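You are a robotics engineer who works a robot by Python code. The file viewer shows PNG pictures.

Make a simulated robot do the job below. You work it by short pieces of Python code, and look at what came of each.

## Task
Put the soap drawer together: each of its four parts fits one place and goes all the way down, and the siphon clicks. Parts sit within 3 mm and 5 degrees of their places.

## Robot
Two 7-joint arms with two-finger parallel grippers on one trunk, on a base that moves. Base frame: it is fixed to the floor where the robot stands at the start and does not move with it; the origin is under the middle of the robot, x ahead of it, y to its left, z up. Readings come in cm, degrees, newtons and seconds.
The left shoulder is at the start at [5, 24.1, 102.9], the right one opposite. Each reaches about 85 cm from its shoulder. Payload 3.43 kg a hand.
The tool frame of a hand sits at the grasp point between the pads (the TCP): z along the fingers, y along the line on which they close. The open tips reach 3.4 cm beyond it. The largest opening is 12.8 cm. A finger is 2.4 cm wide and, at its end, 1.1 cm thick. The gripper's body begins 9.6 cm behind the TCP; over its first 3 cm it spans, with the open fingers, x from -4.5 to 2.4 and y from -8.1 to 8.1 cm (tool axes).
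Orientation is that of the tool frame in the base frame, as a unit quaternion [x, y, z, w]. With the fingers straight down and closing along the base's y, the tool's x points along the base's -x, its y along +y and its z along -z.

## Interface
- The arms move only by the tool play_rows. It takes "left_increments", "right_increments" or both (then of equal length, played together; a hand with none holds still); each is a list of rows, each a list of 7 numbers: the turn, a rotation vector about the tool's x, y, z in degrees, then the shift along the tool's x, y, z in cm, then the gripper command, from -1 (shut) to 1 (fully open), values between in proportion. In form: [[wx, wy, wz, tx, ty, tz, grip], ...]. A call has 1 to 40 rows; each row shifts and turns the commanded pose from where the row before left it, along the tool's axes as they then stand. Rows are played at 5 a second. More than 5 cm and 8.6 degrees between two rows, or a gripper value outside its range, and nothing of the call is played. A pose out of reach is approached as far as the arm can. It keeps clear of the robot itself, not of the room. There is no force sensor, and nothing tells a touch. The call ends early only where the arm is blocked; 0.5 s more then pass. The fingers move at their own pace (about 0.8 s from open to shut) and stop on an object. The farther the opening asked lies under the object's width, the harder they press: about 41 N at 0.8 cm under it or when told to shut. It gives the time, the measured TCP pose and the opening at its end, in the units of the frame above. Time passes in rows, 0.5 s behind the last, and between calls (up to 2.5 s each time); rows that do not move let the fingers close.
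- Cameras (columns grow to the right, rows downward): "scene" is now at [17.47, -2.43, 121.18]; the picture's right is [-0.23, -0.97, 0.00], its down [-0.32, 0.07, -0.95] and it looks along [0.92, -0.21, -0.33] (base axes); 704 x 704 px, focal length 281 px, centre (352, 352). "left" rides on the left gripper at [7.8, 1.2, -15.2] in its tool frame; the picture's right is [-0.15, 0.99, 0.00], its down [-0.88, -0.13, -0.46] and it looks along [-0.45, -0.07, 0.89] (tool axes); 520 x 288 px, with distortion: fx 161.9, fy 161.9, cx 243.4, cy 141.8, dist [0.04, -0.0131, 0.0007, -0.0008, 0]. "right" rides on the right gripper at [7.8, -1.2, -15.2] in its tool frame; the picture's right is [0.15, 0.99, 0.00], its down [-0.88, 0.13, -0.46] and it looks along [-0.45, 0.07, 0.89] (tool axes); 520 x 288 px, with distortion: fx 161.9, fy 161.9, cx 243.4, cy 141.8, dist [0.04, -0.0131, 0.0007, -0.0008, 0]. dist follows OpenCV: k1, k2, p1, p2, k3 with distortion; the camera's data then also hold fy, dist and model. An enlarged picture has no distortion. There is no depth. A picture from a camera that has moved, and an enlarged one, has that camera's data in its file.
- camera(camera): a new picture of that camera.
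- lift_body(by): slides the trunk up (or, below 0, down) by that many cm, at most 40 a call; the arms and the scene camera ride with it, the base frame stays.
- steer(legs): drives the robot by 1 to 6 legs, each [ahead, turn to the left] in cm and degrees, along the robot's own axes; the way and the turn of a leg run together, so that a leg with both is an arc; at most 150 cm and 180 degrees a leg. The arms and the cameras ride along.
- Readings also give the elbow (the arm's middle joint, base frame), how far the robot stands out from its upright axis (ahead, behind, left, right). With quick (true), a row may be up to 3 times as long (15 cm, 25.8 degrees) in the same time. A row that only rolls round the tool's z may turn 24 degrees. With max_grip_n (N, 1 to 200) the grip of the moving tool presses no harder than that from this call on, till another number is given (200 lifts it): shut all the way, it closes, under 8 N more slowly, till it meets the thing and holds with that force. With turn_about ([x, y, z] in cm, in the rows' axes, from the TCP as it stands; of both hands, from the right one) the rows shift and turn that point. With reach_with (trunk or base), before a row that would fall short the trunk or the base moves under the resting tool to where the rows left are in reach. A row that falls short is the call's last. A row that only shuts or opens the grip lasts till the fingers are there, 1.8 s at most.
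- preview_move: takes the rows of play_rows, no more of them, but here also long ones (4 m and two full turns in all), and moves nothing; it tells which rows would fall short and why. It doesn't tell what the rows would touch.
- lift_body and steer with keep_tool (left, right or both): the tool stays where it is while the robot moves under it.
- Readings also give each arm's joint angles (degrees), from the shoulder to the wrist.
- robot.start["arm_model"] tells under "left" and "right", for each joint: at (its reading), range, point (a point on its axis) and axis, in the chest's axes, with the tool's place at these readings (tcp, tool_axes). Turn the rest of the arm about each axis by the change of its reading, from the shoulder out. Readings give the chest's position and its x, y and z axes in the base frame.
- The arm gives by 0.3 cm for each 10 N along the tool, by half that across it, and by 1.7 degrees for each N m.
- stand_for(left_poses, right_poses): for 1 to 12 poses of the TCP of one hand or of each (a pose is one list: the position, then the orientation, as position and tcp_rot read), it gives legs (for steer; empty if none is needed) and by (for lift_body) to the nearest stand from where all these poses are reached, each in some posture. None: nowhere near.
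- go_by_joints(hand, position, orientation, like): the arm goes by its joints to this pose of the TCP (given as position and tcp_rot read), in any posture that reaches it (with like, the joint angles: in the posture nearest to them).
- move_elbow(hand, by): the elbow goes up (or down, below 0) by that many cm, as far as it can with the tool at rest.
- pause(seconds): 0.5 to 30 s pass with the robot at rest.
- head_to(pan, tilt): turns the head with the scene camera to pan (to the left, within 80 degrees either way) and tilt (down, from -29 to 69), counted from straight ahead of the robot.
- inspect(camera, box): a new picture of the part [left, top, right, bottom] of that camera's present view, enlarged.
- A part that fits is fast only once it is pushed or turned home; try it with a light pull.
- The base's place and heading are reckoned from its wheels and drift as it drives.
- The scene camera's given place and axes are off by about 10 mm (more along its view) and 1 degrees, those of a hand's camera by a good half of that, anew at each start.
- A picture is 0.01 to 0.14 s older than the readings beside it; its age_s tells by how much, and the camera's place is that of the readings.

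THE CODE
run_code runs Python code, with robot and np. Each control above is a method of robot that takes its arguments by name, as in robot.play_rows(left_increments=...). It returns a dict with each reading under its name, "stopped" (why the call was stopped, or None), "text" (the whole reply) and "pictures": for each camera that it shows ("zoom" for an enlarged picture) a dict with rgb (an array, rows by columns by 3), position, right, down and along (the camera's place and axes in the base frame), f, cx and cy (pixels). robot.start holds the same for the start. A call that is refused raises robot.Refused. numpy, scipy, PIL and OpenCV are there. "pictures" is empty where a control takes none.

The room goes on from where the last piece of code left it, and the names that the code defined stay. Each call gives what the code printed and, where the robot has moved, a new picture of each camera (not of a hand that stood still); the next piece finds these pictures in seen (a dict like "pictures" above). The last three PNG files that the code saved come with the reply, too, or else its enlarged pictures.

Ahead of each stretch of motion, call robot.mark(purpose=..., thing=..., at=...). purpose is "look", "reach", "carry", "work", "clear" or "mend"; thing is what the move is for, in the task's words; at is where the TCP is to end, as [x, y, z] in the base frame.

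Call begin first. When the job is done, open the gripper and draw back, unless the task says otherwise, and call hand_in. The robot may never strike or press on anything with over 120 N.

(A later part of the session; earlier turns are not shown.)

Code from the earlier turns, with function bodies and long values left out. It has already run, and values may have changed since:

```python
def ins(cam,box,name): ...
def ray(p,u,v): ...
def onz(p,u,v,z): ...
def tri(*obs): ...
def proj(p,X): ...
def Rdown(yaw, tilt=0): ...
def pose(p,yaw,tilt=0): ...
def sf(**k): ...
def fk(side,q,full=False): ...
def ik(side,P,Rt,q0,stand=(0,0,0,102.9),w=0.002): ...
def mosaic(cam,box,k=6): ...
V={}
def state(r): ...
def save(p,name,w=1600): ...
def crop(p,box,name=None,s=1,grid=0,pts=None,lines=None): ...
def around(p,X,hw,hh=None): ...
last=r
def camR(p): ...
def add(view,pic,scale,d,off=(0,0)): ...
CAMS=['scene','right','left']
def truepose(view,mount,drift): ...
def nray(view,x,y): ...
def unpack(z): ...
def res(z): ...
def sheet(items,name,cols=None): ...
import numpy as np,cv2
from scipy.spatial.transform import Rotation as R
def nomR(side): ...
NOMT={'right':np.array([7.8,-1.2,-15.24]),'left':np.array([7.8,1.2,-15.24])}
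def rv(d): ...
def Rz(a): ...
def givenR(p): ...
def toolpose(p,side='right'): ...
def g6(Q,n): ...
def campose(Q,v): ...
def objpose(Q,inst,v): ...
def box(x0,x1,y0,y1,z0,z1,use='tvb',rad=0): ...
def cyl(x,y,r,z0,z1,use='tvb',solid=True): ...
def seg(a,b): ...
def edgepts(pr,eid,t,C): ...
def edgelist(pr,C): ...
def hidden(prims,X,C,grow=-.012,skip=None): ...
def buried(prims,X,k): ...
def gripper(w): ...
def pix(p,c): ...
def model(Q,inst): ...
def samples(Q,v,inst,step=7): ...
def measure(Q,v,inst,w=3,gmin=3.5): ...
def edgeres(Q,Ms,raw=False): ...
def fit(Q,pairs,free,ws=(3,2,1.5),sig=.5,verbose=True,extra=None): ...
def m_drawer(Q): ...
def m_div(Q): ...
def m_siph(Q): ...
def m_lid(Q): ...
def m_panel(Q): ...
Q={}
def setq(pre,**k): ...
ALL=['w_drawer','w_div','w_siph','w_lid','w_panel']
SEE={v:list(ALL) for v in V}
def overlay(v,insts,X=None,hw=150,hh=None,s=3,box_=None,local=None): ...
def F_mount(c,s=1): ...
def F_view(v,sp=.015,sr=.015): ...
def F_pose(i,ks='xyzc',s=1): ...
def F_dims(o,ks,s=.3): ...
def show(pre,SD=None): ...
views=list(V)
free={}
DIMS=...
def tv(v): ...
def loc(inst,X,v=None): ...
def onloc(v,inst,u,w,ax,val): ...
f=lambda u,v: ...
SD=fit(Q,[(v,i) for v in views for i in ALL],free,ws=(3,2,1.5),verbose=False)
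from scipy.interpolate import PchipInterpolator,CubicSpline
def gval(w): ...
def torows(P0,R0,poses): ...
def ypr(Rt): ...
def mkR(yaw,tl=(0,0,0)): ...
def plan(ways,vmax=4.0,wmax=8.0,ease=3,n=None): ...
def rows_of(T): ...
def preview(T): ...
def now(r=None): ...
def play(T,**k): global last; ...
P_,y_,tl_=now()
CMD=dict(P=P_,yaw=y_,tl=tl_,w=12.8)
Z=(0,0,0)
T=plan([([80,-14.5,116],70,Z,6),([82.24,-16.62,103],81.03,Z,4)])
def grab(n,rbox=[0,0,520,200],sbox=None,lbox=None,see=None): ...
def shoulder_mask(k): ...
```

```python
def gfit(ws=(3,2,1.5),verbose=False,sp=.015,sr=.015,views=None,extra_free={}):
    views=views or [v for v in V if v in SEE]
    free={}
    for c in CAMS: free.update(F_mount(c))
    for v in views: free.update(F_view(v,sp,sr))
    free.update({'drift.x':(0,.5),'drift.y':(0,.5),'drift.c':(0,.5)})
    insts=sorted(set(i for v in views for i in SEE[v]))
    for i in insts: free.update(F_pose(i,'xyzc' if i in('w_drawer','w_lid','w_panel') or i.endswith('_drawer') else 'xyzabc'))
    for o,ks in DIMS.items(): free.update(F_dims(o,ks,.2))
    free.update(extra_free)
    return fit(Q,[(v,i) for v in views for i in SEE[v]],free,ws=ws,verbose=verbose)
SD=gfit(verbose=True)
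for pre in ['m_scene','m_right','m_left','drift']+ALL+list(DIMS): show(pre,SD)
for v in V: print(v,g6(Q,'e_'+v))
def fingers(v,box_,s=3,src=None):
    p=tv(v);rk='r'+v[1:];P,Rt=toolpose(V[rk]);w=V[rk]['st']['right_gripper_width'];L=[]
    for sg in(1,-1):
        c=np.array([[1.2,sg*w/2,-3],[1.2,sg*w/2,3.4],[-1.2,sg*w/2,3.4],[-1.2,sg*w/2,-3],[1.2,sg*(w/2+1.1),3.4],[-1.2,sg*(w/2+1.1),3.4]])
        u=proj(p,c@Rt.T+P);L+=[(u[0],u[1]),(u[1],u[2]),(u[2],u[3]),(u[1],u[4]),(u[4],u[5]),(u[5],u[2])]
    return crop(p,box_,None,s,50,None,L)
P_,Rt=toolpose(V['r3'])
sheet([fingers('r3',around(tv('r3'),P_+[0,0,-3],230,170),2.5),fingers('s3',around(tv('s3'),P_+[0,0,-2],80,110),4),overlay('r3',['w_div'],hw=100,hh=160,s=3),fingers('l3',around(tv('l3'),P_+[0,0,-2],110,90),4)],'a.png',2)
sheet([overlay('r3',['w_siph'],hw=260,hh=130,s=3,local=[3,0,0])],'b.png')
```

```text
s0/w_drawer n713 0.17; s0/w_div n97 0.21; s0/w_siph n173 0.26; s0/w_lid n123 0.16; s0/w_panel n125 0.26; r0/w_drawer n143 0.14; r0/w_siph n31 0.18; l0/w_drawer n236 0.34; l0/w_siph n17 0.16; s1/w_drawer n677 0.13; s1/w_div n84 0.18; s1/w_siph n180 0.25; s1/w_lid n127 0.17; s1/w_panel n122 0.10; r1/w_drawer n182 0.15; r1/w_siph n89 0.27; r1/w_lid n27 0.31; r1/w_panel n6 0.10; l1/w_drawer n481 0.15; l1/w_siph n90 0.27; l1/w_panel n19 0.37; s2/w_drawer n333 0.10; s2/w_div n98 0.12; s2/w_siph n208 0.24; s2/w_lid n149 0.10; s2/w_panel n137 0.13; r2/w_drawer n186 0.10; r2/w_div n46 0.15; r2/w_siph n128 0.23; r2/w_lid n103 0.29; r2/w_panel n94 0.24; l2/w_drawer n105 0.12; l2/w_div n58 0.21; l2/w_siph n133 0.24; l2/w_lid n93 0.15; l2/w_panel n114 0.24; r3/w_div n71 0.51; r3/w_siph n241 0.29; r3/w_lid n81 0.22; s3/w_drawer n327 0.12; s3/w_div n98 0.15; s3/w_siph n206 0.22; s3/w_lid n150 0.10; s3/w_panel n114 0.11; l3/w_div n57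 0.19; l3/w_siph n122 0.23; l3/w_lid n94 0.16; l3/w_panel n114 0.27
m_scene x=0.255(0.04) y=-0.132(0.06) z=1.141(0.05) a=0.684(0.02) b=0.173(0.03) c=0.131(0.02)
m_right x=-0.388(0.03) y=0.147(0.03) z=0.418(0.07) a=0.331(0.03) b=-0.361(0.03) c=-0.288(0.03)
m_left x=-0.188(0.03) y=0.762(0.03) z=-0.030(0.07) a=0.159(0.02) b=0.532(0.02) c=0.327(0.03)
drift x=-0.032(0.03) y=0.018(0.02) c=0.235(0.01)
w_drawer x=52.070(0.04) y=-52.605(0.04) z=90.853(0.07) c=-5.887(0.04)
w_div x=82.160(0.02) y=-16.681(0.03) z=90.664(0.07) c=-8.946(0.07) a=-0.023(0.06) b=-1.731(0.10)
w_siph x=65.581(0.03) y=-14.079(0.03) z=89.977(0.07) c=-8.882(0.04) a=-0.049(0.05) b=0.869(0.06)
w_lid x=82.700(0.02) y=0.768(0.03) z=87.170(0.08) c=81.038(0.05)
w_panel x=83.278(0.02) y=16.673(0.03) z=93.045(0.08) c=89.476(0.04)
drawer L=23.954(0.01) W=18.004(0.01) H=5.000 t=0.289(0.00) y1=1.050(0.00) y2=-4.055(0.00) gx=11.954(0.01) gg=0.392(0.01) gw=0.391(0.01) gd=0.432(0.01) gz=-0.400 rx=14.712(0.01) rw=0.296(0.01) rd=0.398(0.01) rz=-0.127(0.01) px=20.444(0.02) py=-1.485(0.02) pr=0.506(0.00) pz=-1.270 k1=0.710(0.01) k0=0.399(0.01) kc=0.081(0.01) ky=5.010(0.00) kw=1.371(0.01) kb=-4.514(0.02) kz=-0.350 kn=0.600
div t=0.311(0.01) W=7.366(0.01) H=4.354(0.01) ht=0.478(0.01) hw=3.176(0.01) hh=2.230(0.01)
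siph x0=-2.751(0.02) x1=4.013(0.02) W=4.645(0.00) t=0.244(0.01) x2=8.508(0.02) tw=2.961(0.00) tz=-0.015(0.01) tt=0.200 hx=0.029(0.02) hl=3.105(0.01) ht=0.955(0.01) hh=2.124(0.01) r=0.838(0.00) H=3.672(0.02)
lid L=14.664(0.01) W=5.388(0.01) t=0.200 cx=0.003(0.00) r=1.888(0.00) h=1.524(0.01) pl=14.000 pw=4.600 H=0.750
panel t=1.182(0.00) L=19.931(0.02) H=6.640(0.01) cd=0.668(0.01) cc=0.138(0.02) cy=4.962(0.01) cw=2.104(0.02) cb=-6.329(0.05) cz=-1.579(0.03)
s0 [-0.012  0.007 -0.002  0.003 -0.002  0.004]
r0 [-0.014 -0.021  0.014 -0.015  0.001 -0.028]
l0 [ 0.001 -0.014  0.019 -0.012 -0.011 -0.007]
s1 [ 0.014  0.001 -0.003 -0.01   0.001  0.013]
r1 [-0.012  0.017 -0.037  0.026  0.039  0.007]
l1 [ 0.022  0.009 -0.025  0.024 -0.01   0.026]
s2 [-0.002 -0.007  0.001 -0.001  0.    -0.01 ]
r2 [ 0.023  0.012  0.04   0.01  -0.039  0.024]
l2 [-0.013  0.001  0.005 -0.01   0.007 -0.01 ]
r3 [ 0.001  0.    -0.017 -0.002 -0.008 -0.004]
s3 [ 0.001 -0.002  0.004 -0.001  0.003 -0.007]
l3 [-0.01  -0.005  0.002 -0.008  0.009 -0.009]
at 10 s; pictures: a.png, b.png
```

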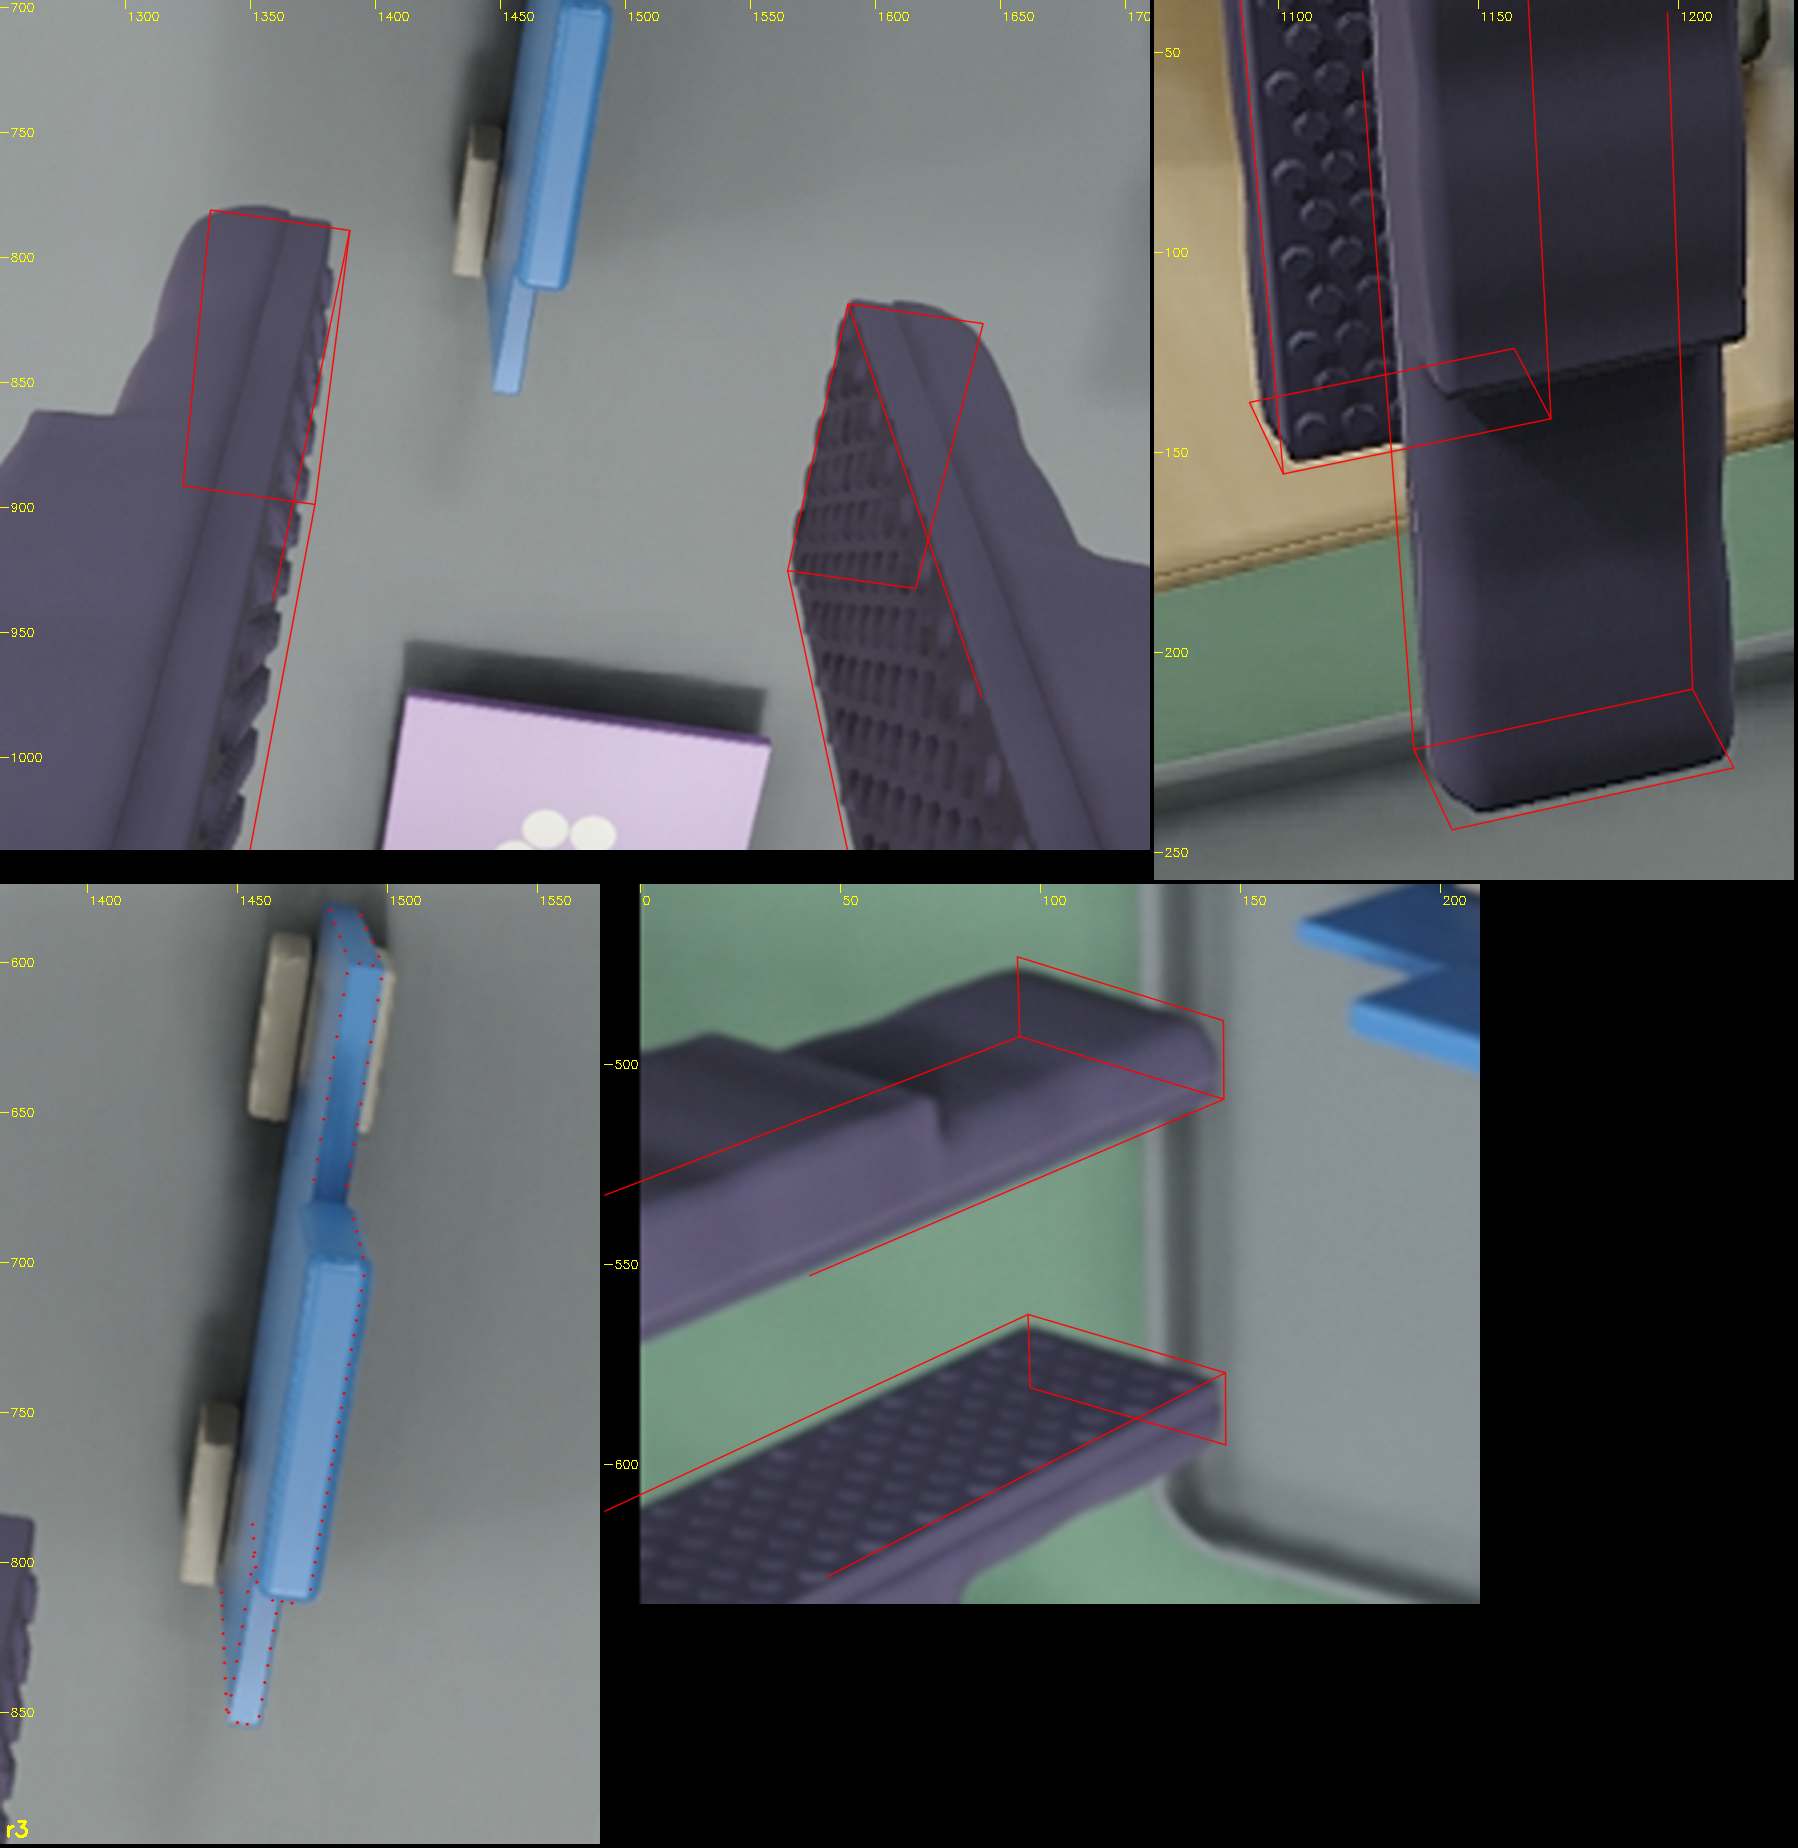

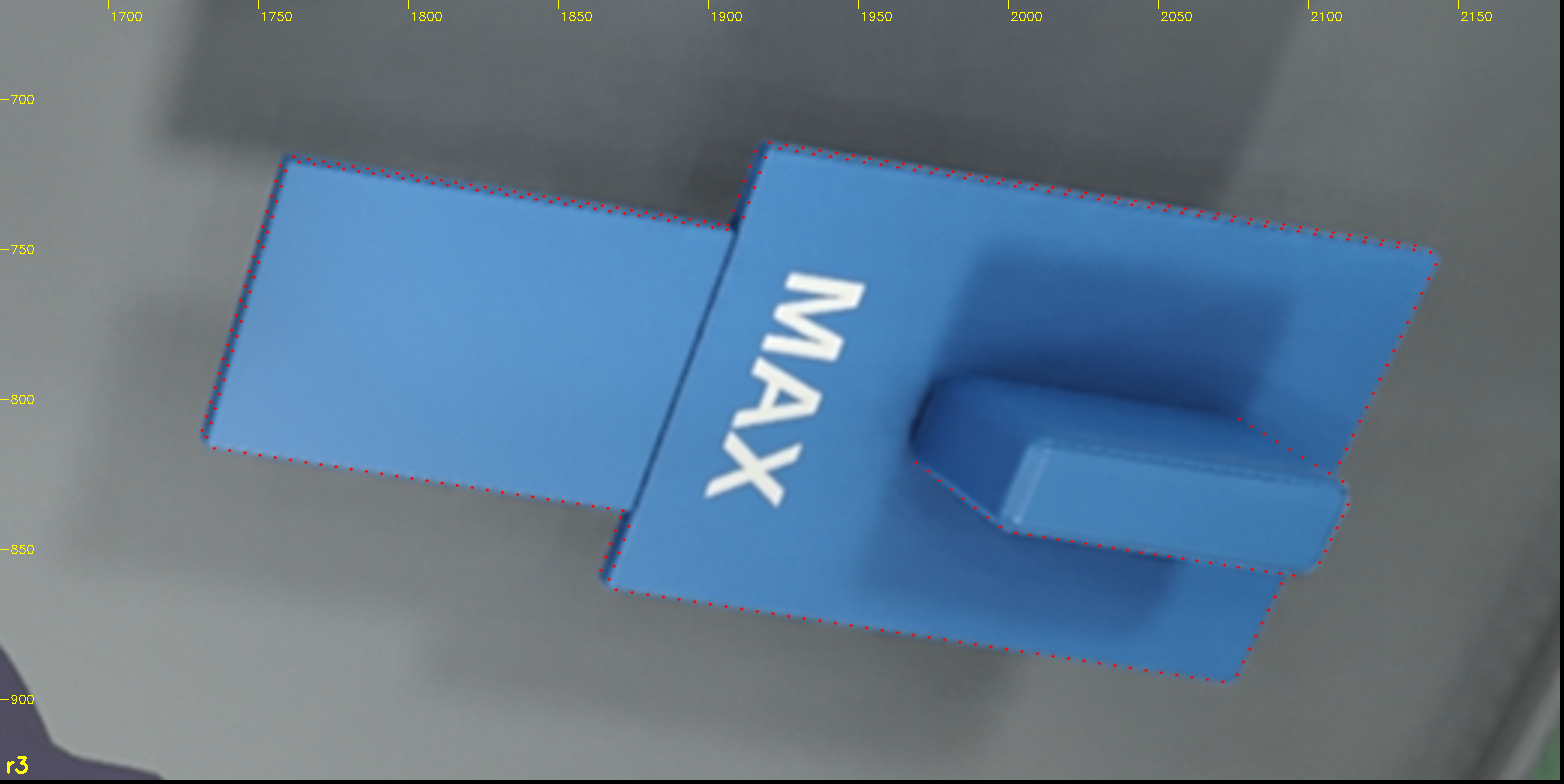

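```python
NOMT['right']=np.array([7.8,-1.14,-15.24])
setq('siph',tz=-.15,tt=.2);setq('div',ht=.6)
def errnow():
    P,y,tl=now();return P-CMD['P'],y-CMD['yaw'],tl-CMD['tl']
def way(P,yaw,w,tl=(0,0,0),E=None):
    E=E or errnow()
    return (np.array(P,float)-E[0],yaw-E[1],np.array(tl,float)-E[2],w)
def hold(T,n,w=None):
    t=T[-1].copy()
    if w is not None: t[7]=w
    return np.vstack([T]+[t]*n)
E=errnow();print(E)
T=plan([way([82.27,-16.70,94.4],81.05,3.0,E=E)],vmax=2.2,ease=2)
T=hold(T,1);T=hold(T,1,0)
print(T[:,[0,1,2,3,7]])
robot.mark(purpose='reach',thing='divider',at=[82.27,-16.7,94.4])
r=play(T,max_grip_n=25)
grab(4,rbox=[170,60,345,200],sbox=[300,280,400,380],see=['w_drawer','w_siph','w_lid'])
sheet([fingers('r4',around(tv('r4'),toolpose(V['r4'])[0]+[0,0,-4],200,250),2),fingers('s4',around(tv('s4'),[82.2,-16.7,90],130,130),4)],'a.png')
```

```text
(array([-0.127,  0.092, -0.056]), np.float64(0.08015053030092645), array([-0.04 ,  0.022,  0.   ]))
[[ 82.253 -16.634 102.288  81.025   3.917]
 [ 82.279 -16.663 100.864  81.015   3.75 ]
 [ 82.318 -16.706  98.728  81.      3.5  ]
 [ 82.358 -16.749  96.592  80.985   3.25 ]
 [ 82.384 -16.778  95.168  80.975   3.083]
 [ 82.397 -16.792  94.456  80.97    3.   ]
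 [ 82.397 -16.792  94.456  80.97    3.   ]
 [ 82.397 -16.792  94.456  80.97    0.   ]]
rows 8 stopped None clock 12.9 width 0.48 joints [-56.6, 125.4, 34.8, 91.7, 110.2, -63.8, -38.1] chest [24.34, 4.3, 121.62]
  cmd [ 82.397 -16.792  94.456] 80.97 [ 0.04  -0.022  0.   ]  at [ 82.528 -16.605  94.578] 81.04 [ 0.348 -0.031  0.   ]  err [0.131 0.187 0.123] read [82.52, -16.64, 94.57]
at 13 s; pictures: scene, right, a.png
```

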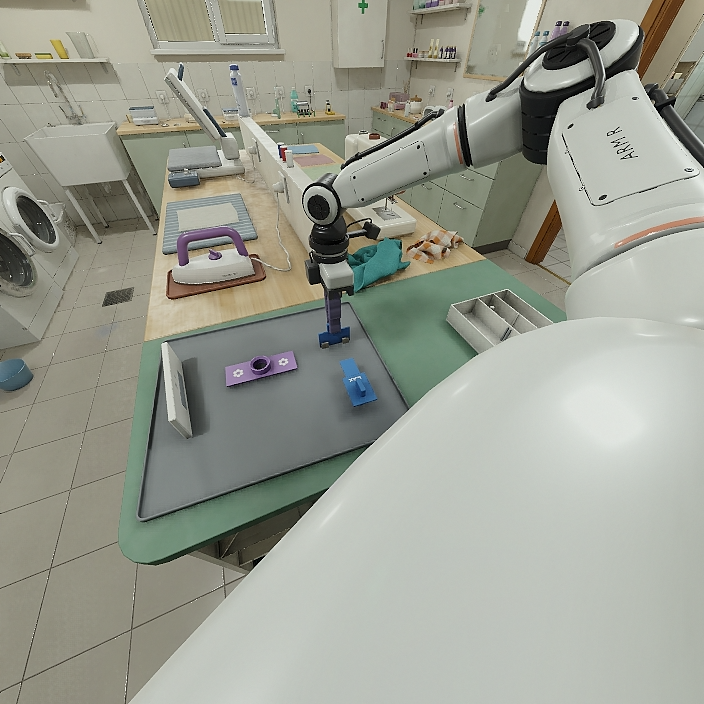

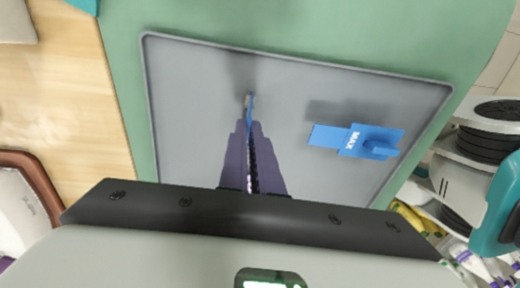

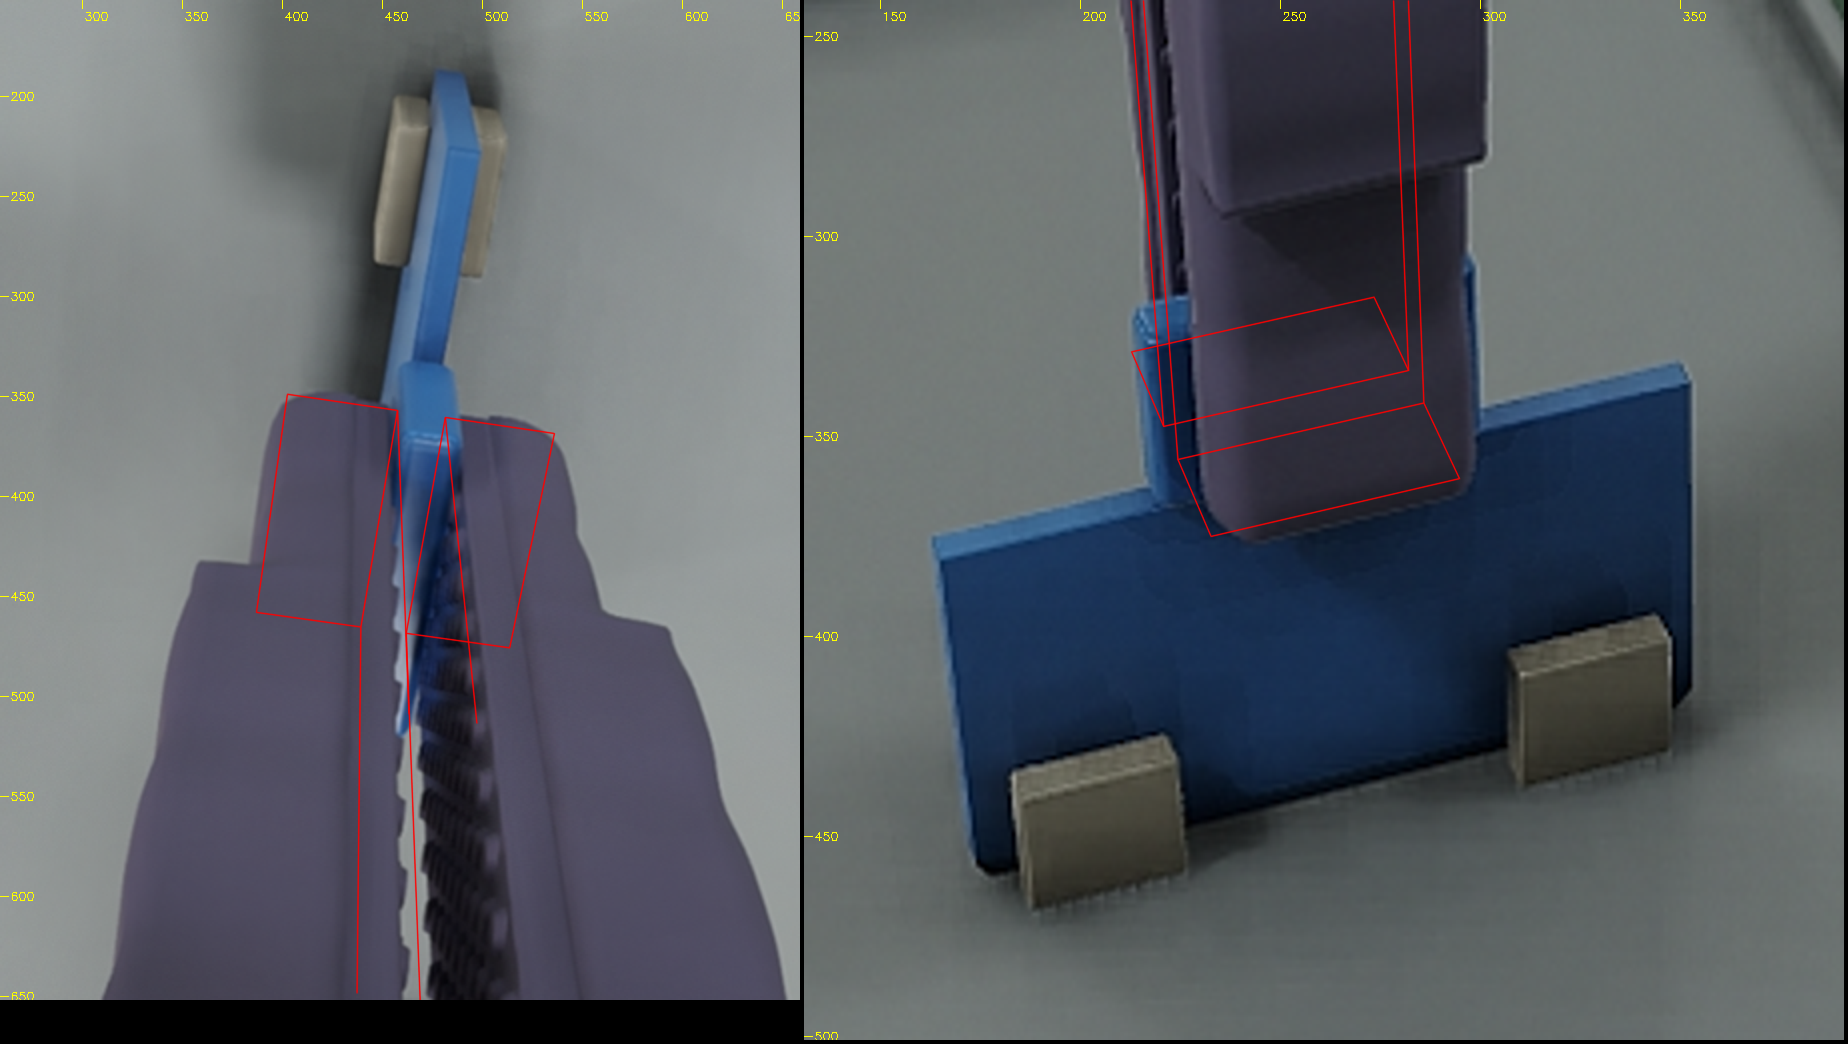

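```python
grab(4,rbox=[130,20,460,200],sbox=[140,270,570,450],lbox=[80,30,250,170],see=['w_drawer','w_siph','w_lid','w_panel'])
shoulder_mask('s4')
SD=fit(Q,[(v,'w_siph') for v in V if v[1:]!='4'],{**F_pose('w_siph','xyzabc'),**F_dims('siph',DIMS['siph']+' tt',.1)},ws=(2,1.5),verbose=False);show('w_siph');show('siph')
for k in ['r4','s4','l4']:
    fit(Q,[(k,i) for i in SEE[k]],F_view(k,.1,.1),ws=(8,5,3,1.5));show('e_'+k)
def world_of(inst,v):
    o,Ro=objpose(Q,inst,v);z=Ro[:,2];return o,np.degrees(np.arctan2(Ro[1,0],Ro[0,0])),np.degrees(np.cross([0,0,1],z))
def to_hand(inst,new,v):
    o,Ro=objpose(Q,inst,v);P,Rt=toolpose(V['r'+v[1:]]);H=Rt@np.diag([-1.,1,-1]);Rl=H.T@Ro
    c=np.degrees(np.arctan2(Rl[1,0],Rl[0,0]));ab=R.from_matrix(Rz(-c)@Rl).as_rotvec(degrees=True)
    setq(new,**dict(zip('xyzabc',[*((o-P)@H),ab[0],ab[1],c])))
setq('w_div_b',x=82.4,y=-16.68,z=90.67,a=0,b=0,c=-8.95)
fit(Q,[(k,'w_div_b') for k in ['r4','s4','l4']],F_pose('w_div_b','xyzabc',.3),ws=(6,3,2,1.5));show('w_div_b');show('w_div')
to_hand('w_div_b','h_div','r4');show('h_div')
P_,_=toolpose(V['r4'])
sheet([overlay('r4',['w_div_b'],hw=100,hh=200,s=2.5),overlay('s4',['w_div_b'],hw=130,s=3.5),fingers('s4',around(tv('s4'),P_+[0,0,-2],80,110),4),fingers('l4',around(tv('l4'),P_+[0,0,-3],130,90),4)],'a.png',2)
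```

```text
w_siph x=65.579 y=-14.078 z=89.979 c=-8.896 a=-0.066 b=0.836
siph x0=-2.748 x1=3.997 W=4.644 t=0.250 x2=8.530 tw=2.987 tz=-0.050 tt=0.176 hx=0.031 hl=3.105 ht=0.955 hh=2.122 r=0.838 H=3.673
r4/w_siph n324 0.42
e_r4 x=-0.139 y=-0.064 z=-0.071 a=-0.037 b=-0.047 c=0.017
s4/w_drawer n326 0.11; s4/w_siph n221 0.17; s4/w_lid n146 0.12; s4/w_panel n132 0.12
e_s4 x=0.023 y=-0.001 z=0.008 a=-0.002 b=0.019 c=-0.016
l4/w_siph n135 0.30; l4/w_lid n88 0.19; l4/w_panel n113 0.24
e_l4 x=-0.029 y=0.022 z=-0.006 a=-0.025 b=-0.007 c=-0.023
r4/w_div_b n39 0.50; s4/w_div_b n80 0.16; l4/w_div_b n38 0.06
w_div_b x=82.387 y=-16.725 z=90.665 a=0.126 b=0.514 c=-8.702
w_div x=82.160 y=-16.681 z=90.664 c=-8.946 a=-0.023 b=-1.731
h_div x=-0.164 y=0.119 z=-3.912 a=-0.223 b=0.492 c=-89.740
at 13 s; pictures: a.png
```

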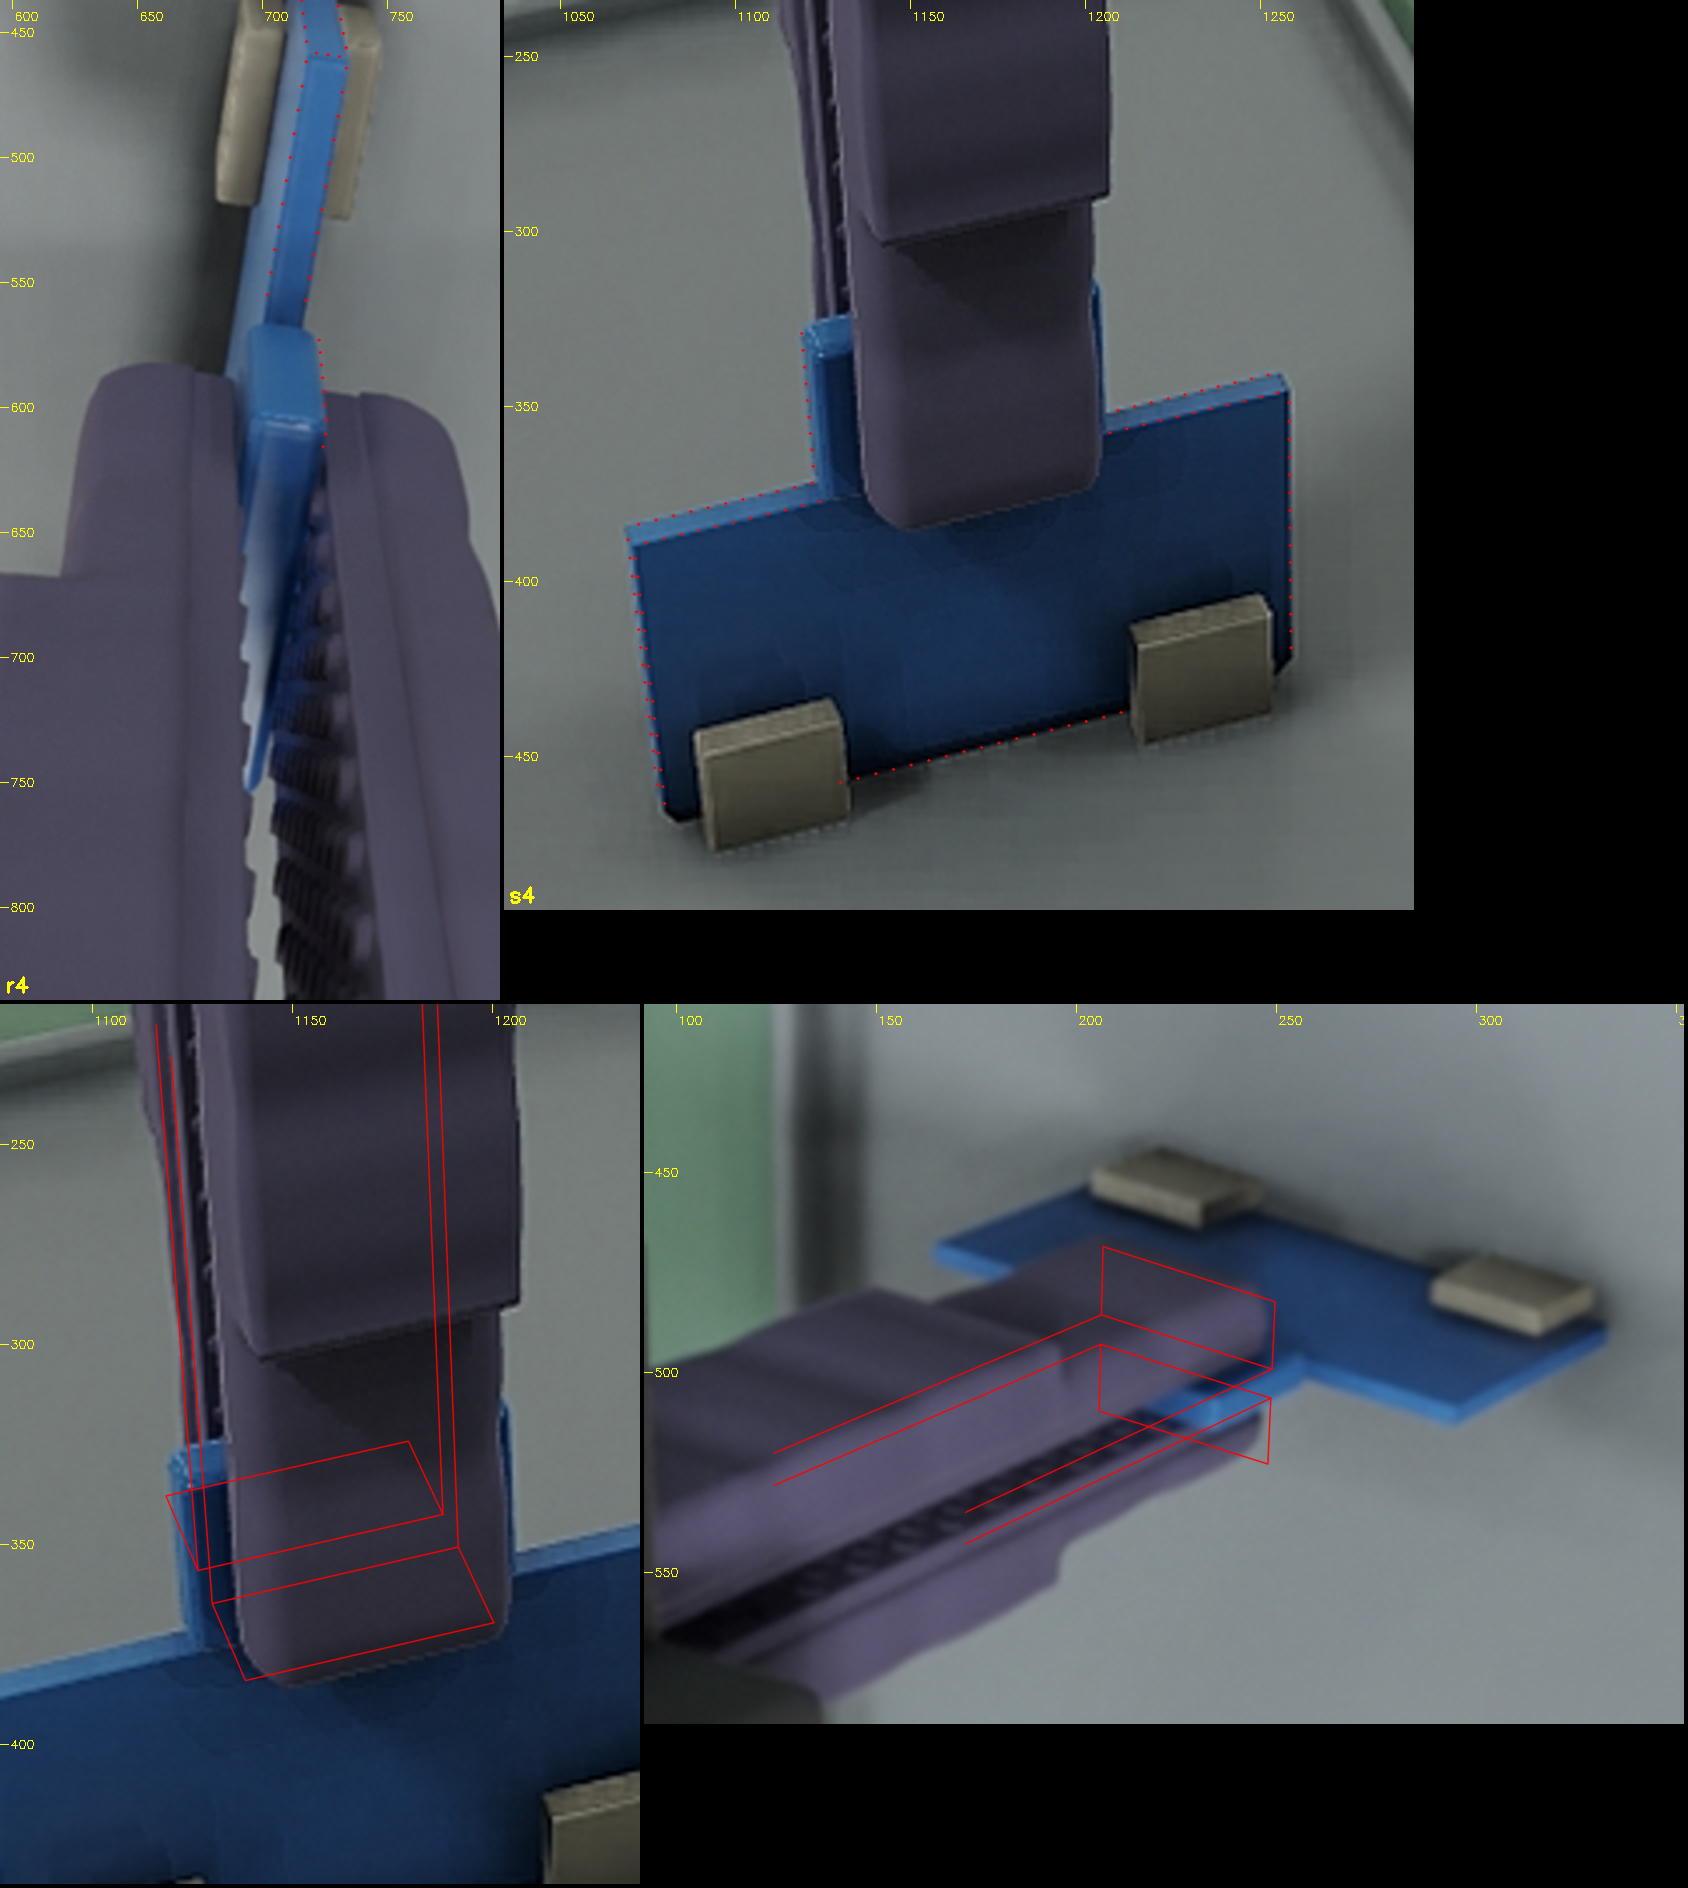

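```python
for k in ['r4','s4','l4']: SEE[k]=['w_drawer','w_siph','w_lid','w_panel','h_div']
_Fv=F_view
def F_view(v,sp=None,sr=None):
    if sp is None or sp==.015: sp,sr=(.07,.08) if v[0]=='r' else (.04,.04)
    return _Fv(v,sp,sr)
SD=gfit(ws=(2,1.5))
for pre in ['m_scene','m_right','m_left','drift','h_div']+ALL+list(DIMS): show(pre,SD)
for v in V: print(v,g6(Q,'e_'+v))
def hand_for(inst,o,Ro):
    """TCP pose that puts the held instance at (o,Ro)"""
    g=g6(Q,inst);Rl=Rz(g[5])@rv([g[3],g[4],0]);H=Ro@Rl.T
    y,tl=ypr(R.from_matrix(H@np.diag([-1.,1,-1])));return o-H@g[:3],y,tl
def dpose(local,yaw=0,inst='w_drawer'):
    o,Ro=objpose(Q,inst,0);return o+Ro@np.array(local,float),Ro@Rz(yaw)
P1,y1,tl1=hand_for('h_div',*dpose([Q['drawer.gx'],4.955,4.36+1.5]));print(P1,y1,tl1)
c=CMD['P']
T=plan([(c+[0,0,3.2],CMD['yaw'],Z,0),(np.array([79.5,-22,101.5]),81.5,Z,0),(np.array([67.5,-43.5,102.5]),83.5,Z,0),(P1,y1,Z,0)],vmax=3.8,ease=3);print(T[:,:4]);preview(T)
```

```text
m_scene x=0.197(0.08) y=-0.186(0.12) z=1.094(0.09) a=0.705(0.02) b=0.160(0.06) c=0.154(0.04)
m_right x=-0.324(0.07) y=0.149(0.07) z=0.375(0.15) a=0.252(0.05) b=-0.369(0.05) c=-0.297(0.07)
m_left x=-0.139(0.07) y=0.746(0.07) z=-0.113(0.14) a=0.084(0.03) b=0.537(0.04) c=0.329(0.06)
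drift x=0.025(0.06) y=-0.003(0.05) c=0.238(0.03)
h_div x=-0.097(0.07) y=0.285(0.07) z=-3.754(0.15) a=-0.208(0.16) b=-3.147(0.27) c=-88.876(0.23)
w_drawer x=52.105(0.08) y=-52.501(0.10) z=90.951(0.15) c=-5.928(0.07)
w_div x=82.182(0.06) y=-16.611(0.07) z=90.786(0.15) c=-8.920(0.09) a=-0.045(0.06) b=-2.172(0.09)
w_siph x=65.628(0.05) y=-14.015(0.07) z=90.076(0.15) c=-8.887(0.07) a=-0.002(0.05) b=0.890(0.05)
w_lid x=82.740(0.06) y=0.829(0.07) z=87.285(0.15) c=81.019(0.08)
w_panel x=83.323(0.06) y=16.728(0.07) z=93.160(0.15) c=89.488(0.07)
drawer L=23.957(0.03) W=17.986(0.02) H=5.000 t=0.290(0.00) y1=1.049(0.00) y2=-4.051(0.01) gx=11.963(0.02) gg=0.392(0.01) gw=0.391(0.00) gd=0.425(0.01) gz=-0.400 rx=14.718(0.02) rw=0.294(0.01) rd=0.395(0.01) rz=-0.131(0.01) px=20.456(0.03) py=-1.492(0.02) pr=0.505(0.00) pz=-1.270 k1=0.691(0.01) k0=0.377(0.01) kc=0.060(0.02) ky=5.004(0.01) kw=1.366(0.01) kb=-4.530(0.02) kz=-0.350 kn=0.600
div t=0.310(0.01) W=7.363(0.01) H=4.381(0.01) ht=0.565(0.01) hw=3.155(0.01) hh=2.202(0.01)
siph x0=-2.754(0.01) x1=4.010(0.01) W=4.643(0.01) t=0.242(0.01) x2=8.504(0.02) tw=2.969(0.00) tz=-0.013(0.01) tt=0.176 hx=0.027(0.01) hl=3.113(0.01) ht=0.948(0.00) hh=2.114(0.01) r=0.837(0.00) H=3.668(0.02)
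lid L=14.663(0.02) W=5.390(0.01) t=0.200 cx=0.001(0.00) r=1.887(0.00) h=1.524(0.01) pl=14.000 pw=4.600 H=0.750
panel t=1.180(0.00) L=19.931(0.03) H=6.642(0.01) cd=0.669(0.01) cc=0.140(0.02) cy=4.966(0.01) cw=2.105(0.02) cb=-6.324(0.04) cz=-1.592(0.02)
s0 [-0.01   0.015 -0.008 -0.003 -0.013 -0.001]
r0 [-0.031 -0.008  0.02   0.015  0.018 -0.045]
l0 [-0.012 -0.034  0.032  0.033 -0.009  0.002]
s1 [ 0.011  0.003 -0.014 -0.012 -0.004  0.003]
r1 [-0.002  0.003 -0.042  0.067  0.097 -0.004]
l1 [ 0.022  0.019 -0.061  0.034  0.013  0.02 ]
s2 [-0.007 -0.009  0.002  0.004 -0.003 -0.003]
r2 [ 0.003 -0.013  0.073  0.018 -0.067  0.027]
l2 [-0.008  0.005  0.009 -0.018 -0.014 -0.007]
r3 [ 0.081  0.027  0.012  0.037 -0.035 -0.025]
s3 [ 0.001 -0.006  0.01   0.006  0.006 -0.   ]
l3 [ 0.004  0.001  0.01  -0.017 -0.005 -0.009]
r4 [-0.081  0.021 -0.066 -0.017 -0.074  0.052]
s4 [ 0.011 -0.008  0.006  0.004  0.009 -0.005]
l4 [-0.002  0.005  0.015 -0.019 -0.005 -0.007]
[ 65.014 -48.781 100.544] 82.94821341547846 [0.532 3.109 0.   ]
[[ 82.397 -16.792  95.4    80.97 ]
 [ 82.397 -16.792  97.288  80.97 ]
 [ 81.732 -17.988  99.608  81.093]
 [ 80.09  -20.941 101.252  81.394]
 [ 78.26  -24.202 101.728  81.736]
 [ 76.387 -27.47  101.995  82.128]
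 [ 74.505 -30.737 102.193  82.53 ]
 [ 72.631 -34.012 102.336  82.904]
 [ 70.785 -37.305 102.432  83.218]
 [ 68.986 -40.624 102.486  83.432]
 [ 67.26  -43.981 102.473  83.493]
 [ 66.09  -46.428 101.694  83.284]
 [ 65.371 -47.993 100.922  83.064]
 [ 65.014 -48.781 100.544  82.948]]
14 every row is in reach
at 13 s; pictures: scene
```

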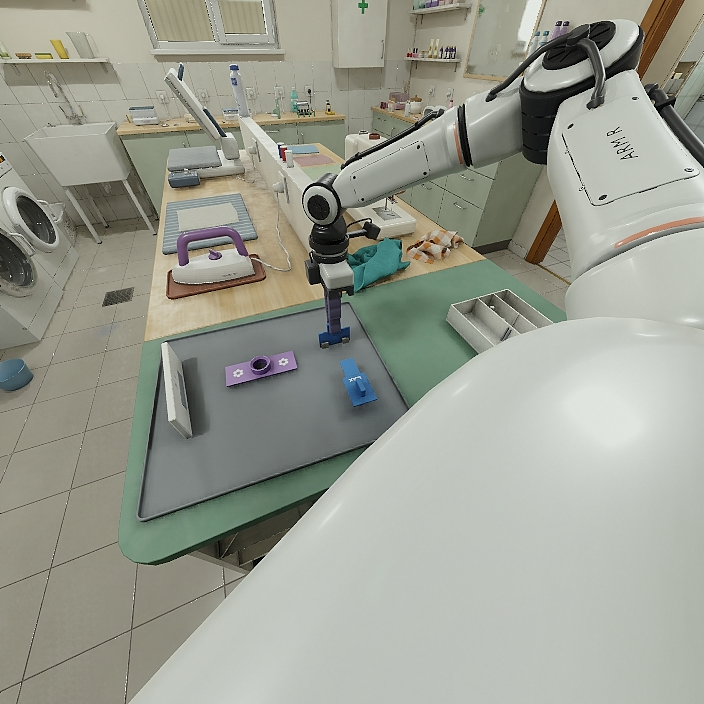

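```python
for k in ['r4','s4','l4']: SEE[k]=['w_drawer','w_siph','w_lid','w_panel']
setq('h_div',x=-.13,y=.04,z=-3.85,a=-.2,b=0,c=-89.9)
P1,y1,tl1=hand_for('h_div',*dpose([Q['drawer.gx'],4.955,4.36+1.5]));print(P1,y1,tl1)
c=CMD['P']
T=plan([(c+[0,0,3.2],CMD['yaw'],Z,0),(np.array([79.5,-22,101.5]),81.5,Z,0),(np.array([67.2,-43.5,102.5]),83.5,Z,0),(P1,y1,tl1,0)],vmax=3.8,ease=3)
robot.mark(purpose='carry',thing='divider',at=list(map(float,P1-[0,0,6.2])))
r=play(T)
grab(5,rbox=[70,0,430,200],sbox=[430,240,570,360],see=['w_drawer','h_div']);shoulder_mask('s5')
save(V['r5'],'a.png',1800);save(V['s5'],'b.png')
```

```text
[ 64.567 -48.696 100.661] 83.9721500570291 [ 0.199 -0.021  0.   ]
rows 14 stopped None clock 16.2 width 0.51 joints [-49.9, 59.9, 76.2, 100.3, 74.0, -114.2, -85.0] chest [24.28, 4.29, 121.74]
  cmd [ 64.567 -48.696 100.661] 83.97 [ 0.199 -0.021  0.   ]  at [ 64.655 -48.55  100.822] 84.08 [ 0.165 -0.168  0.   ]  err [0.088 0.146 0.161] read [64.61, -48.52, 100.74]
at 16 s; pictures: scene, right, a.png, b.png
```

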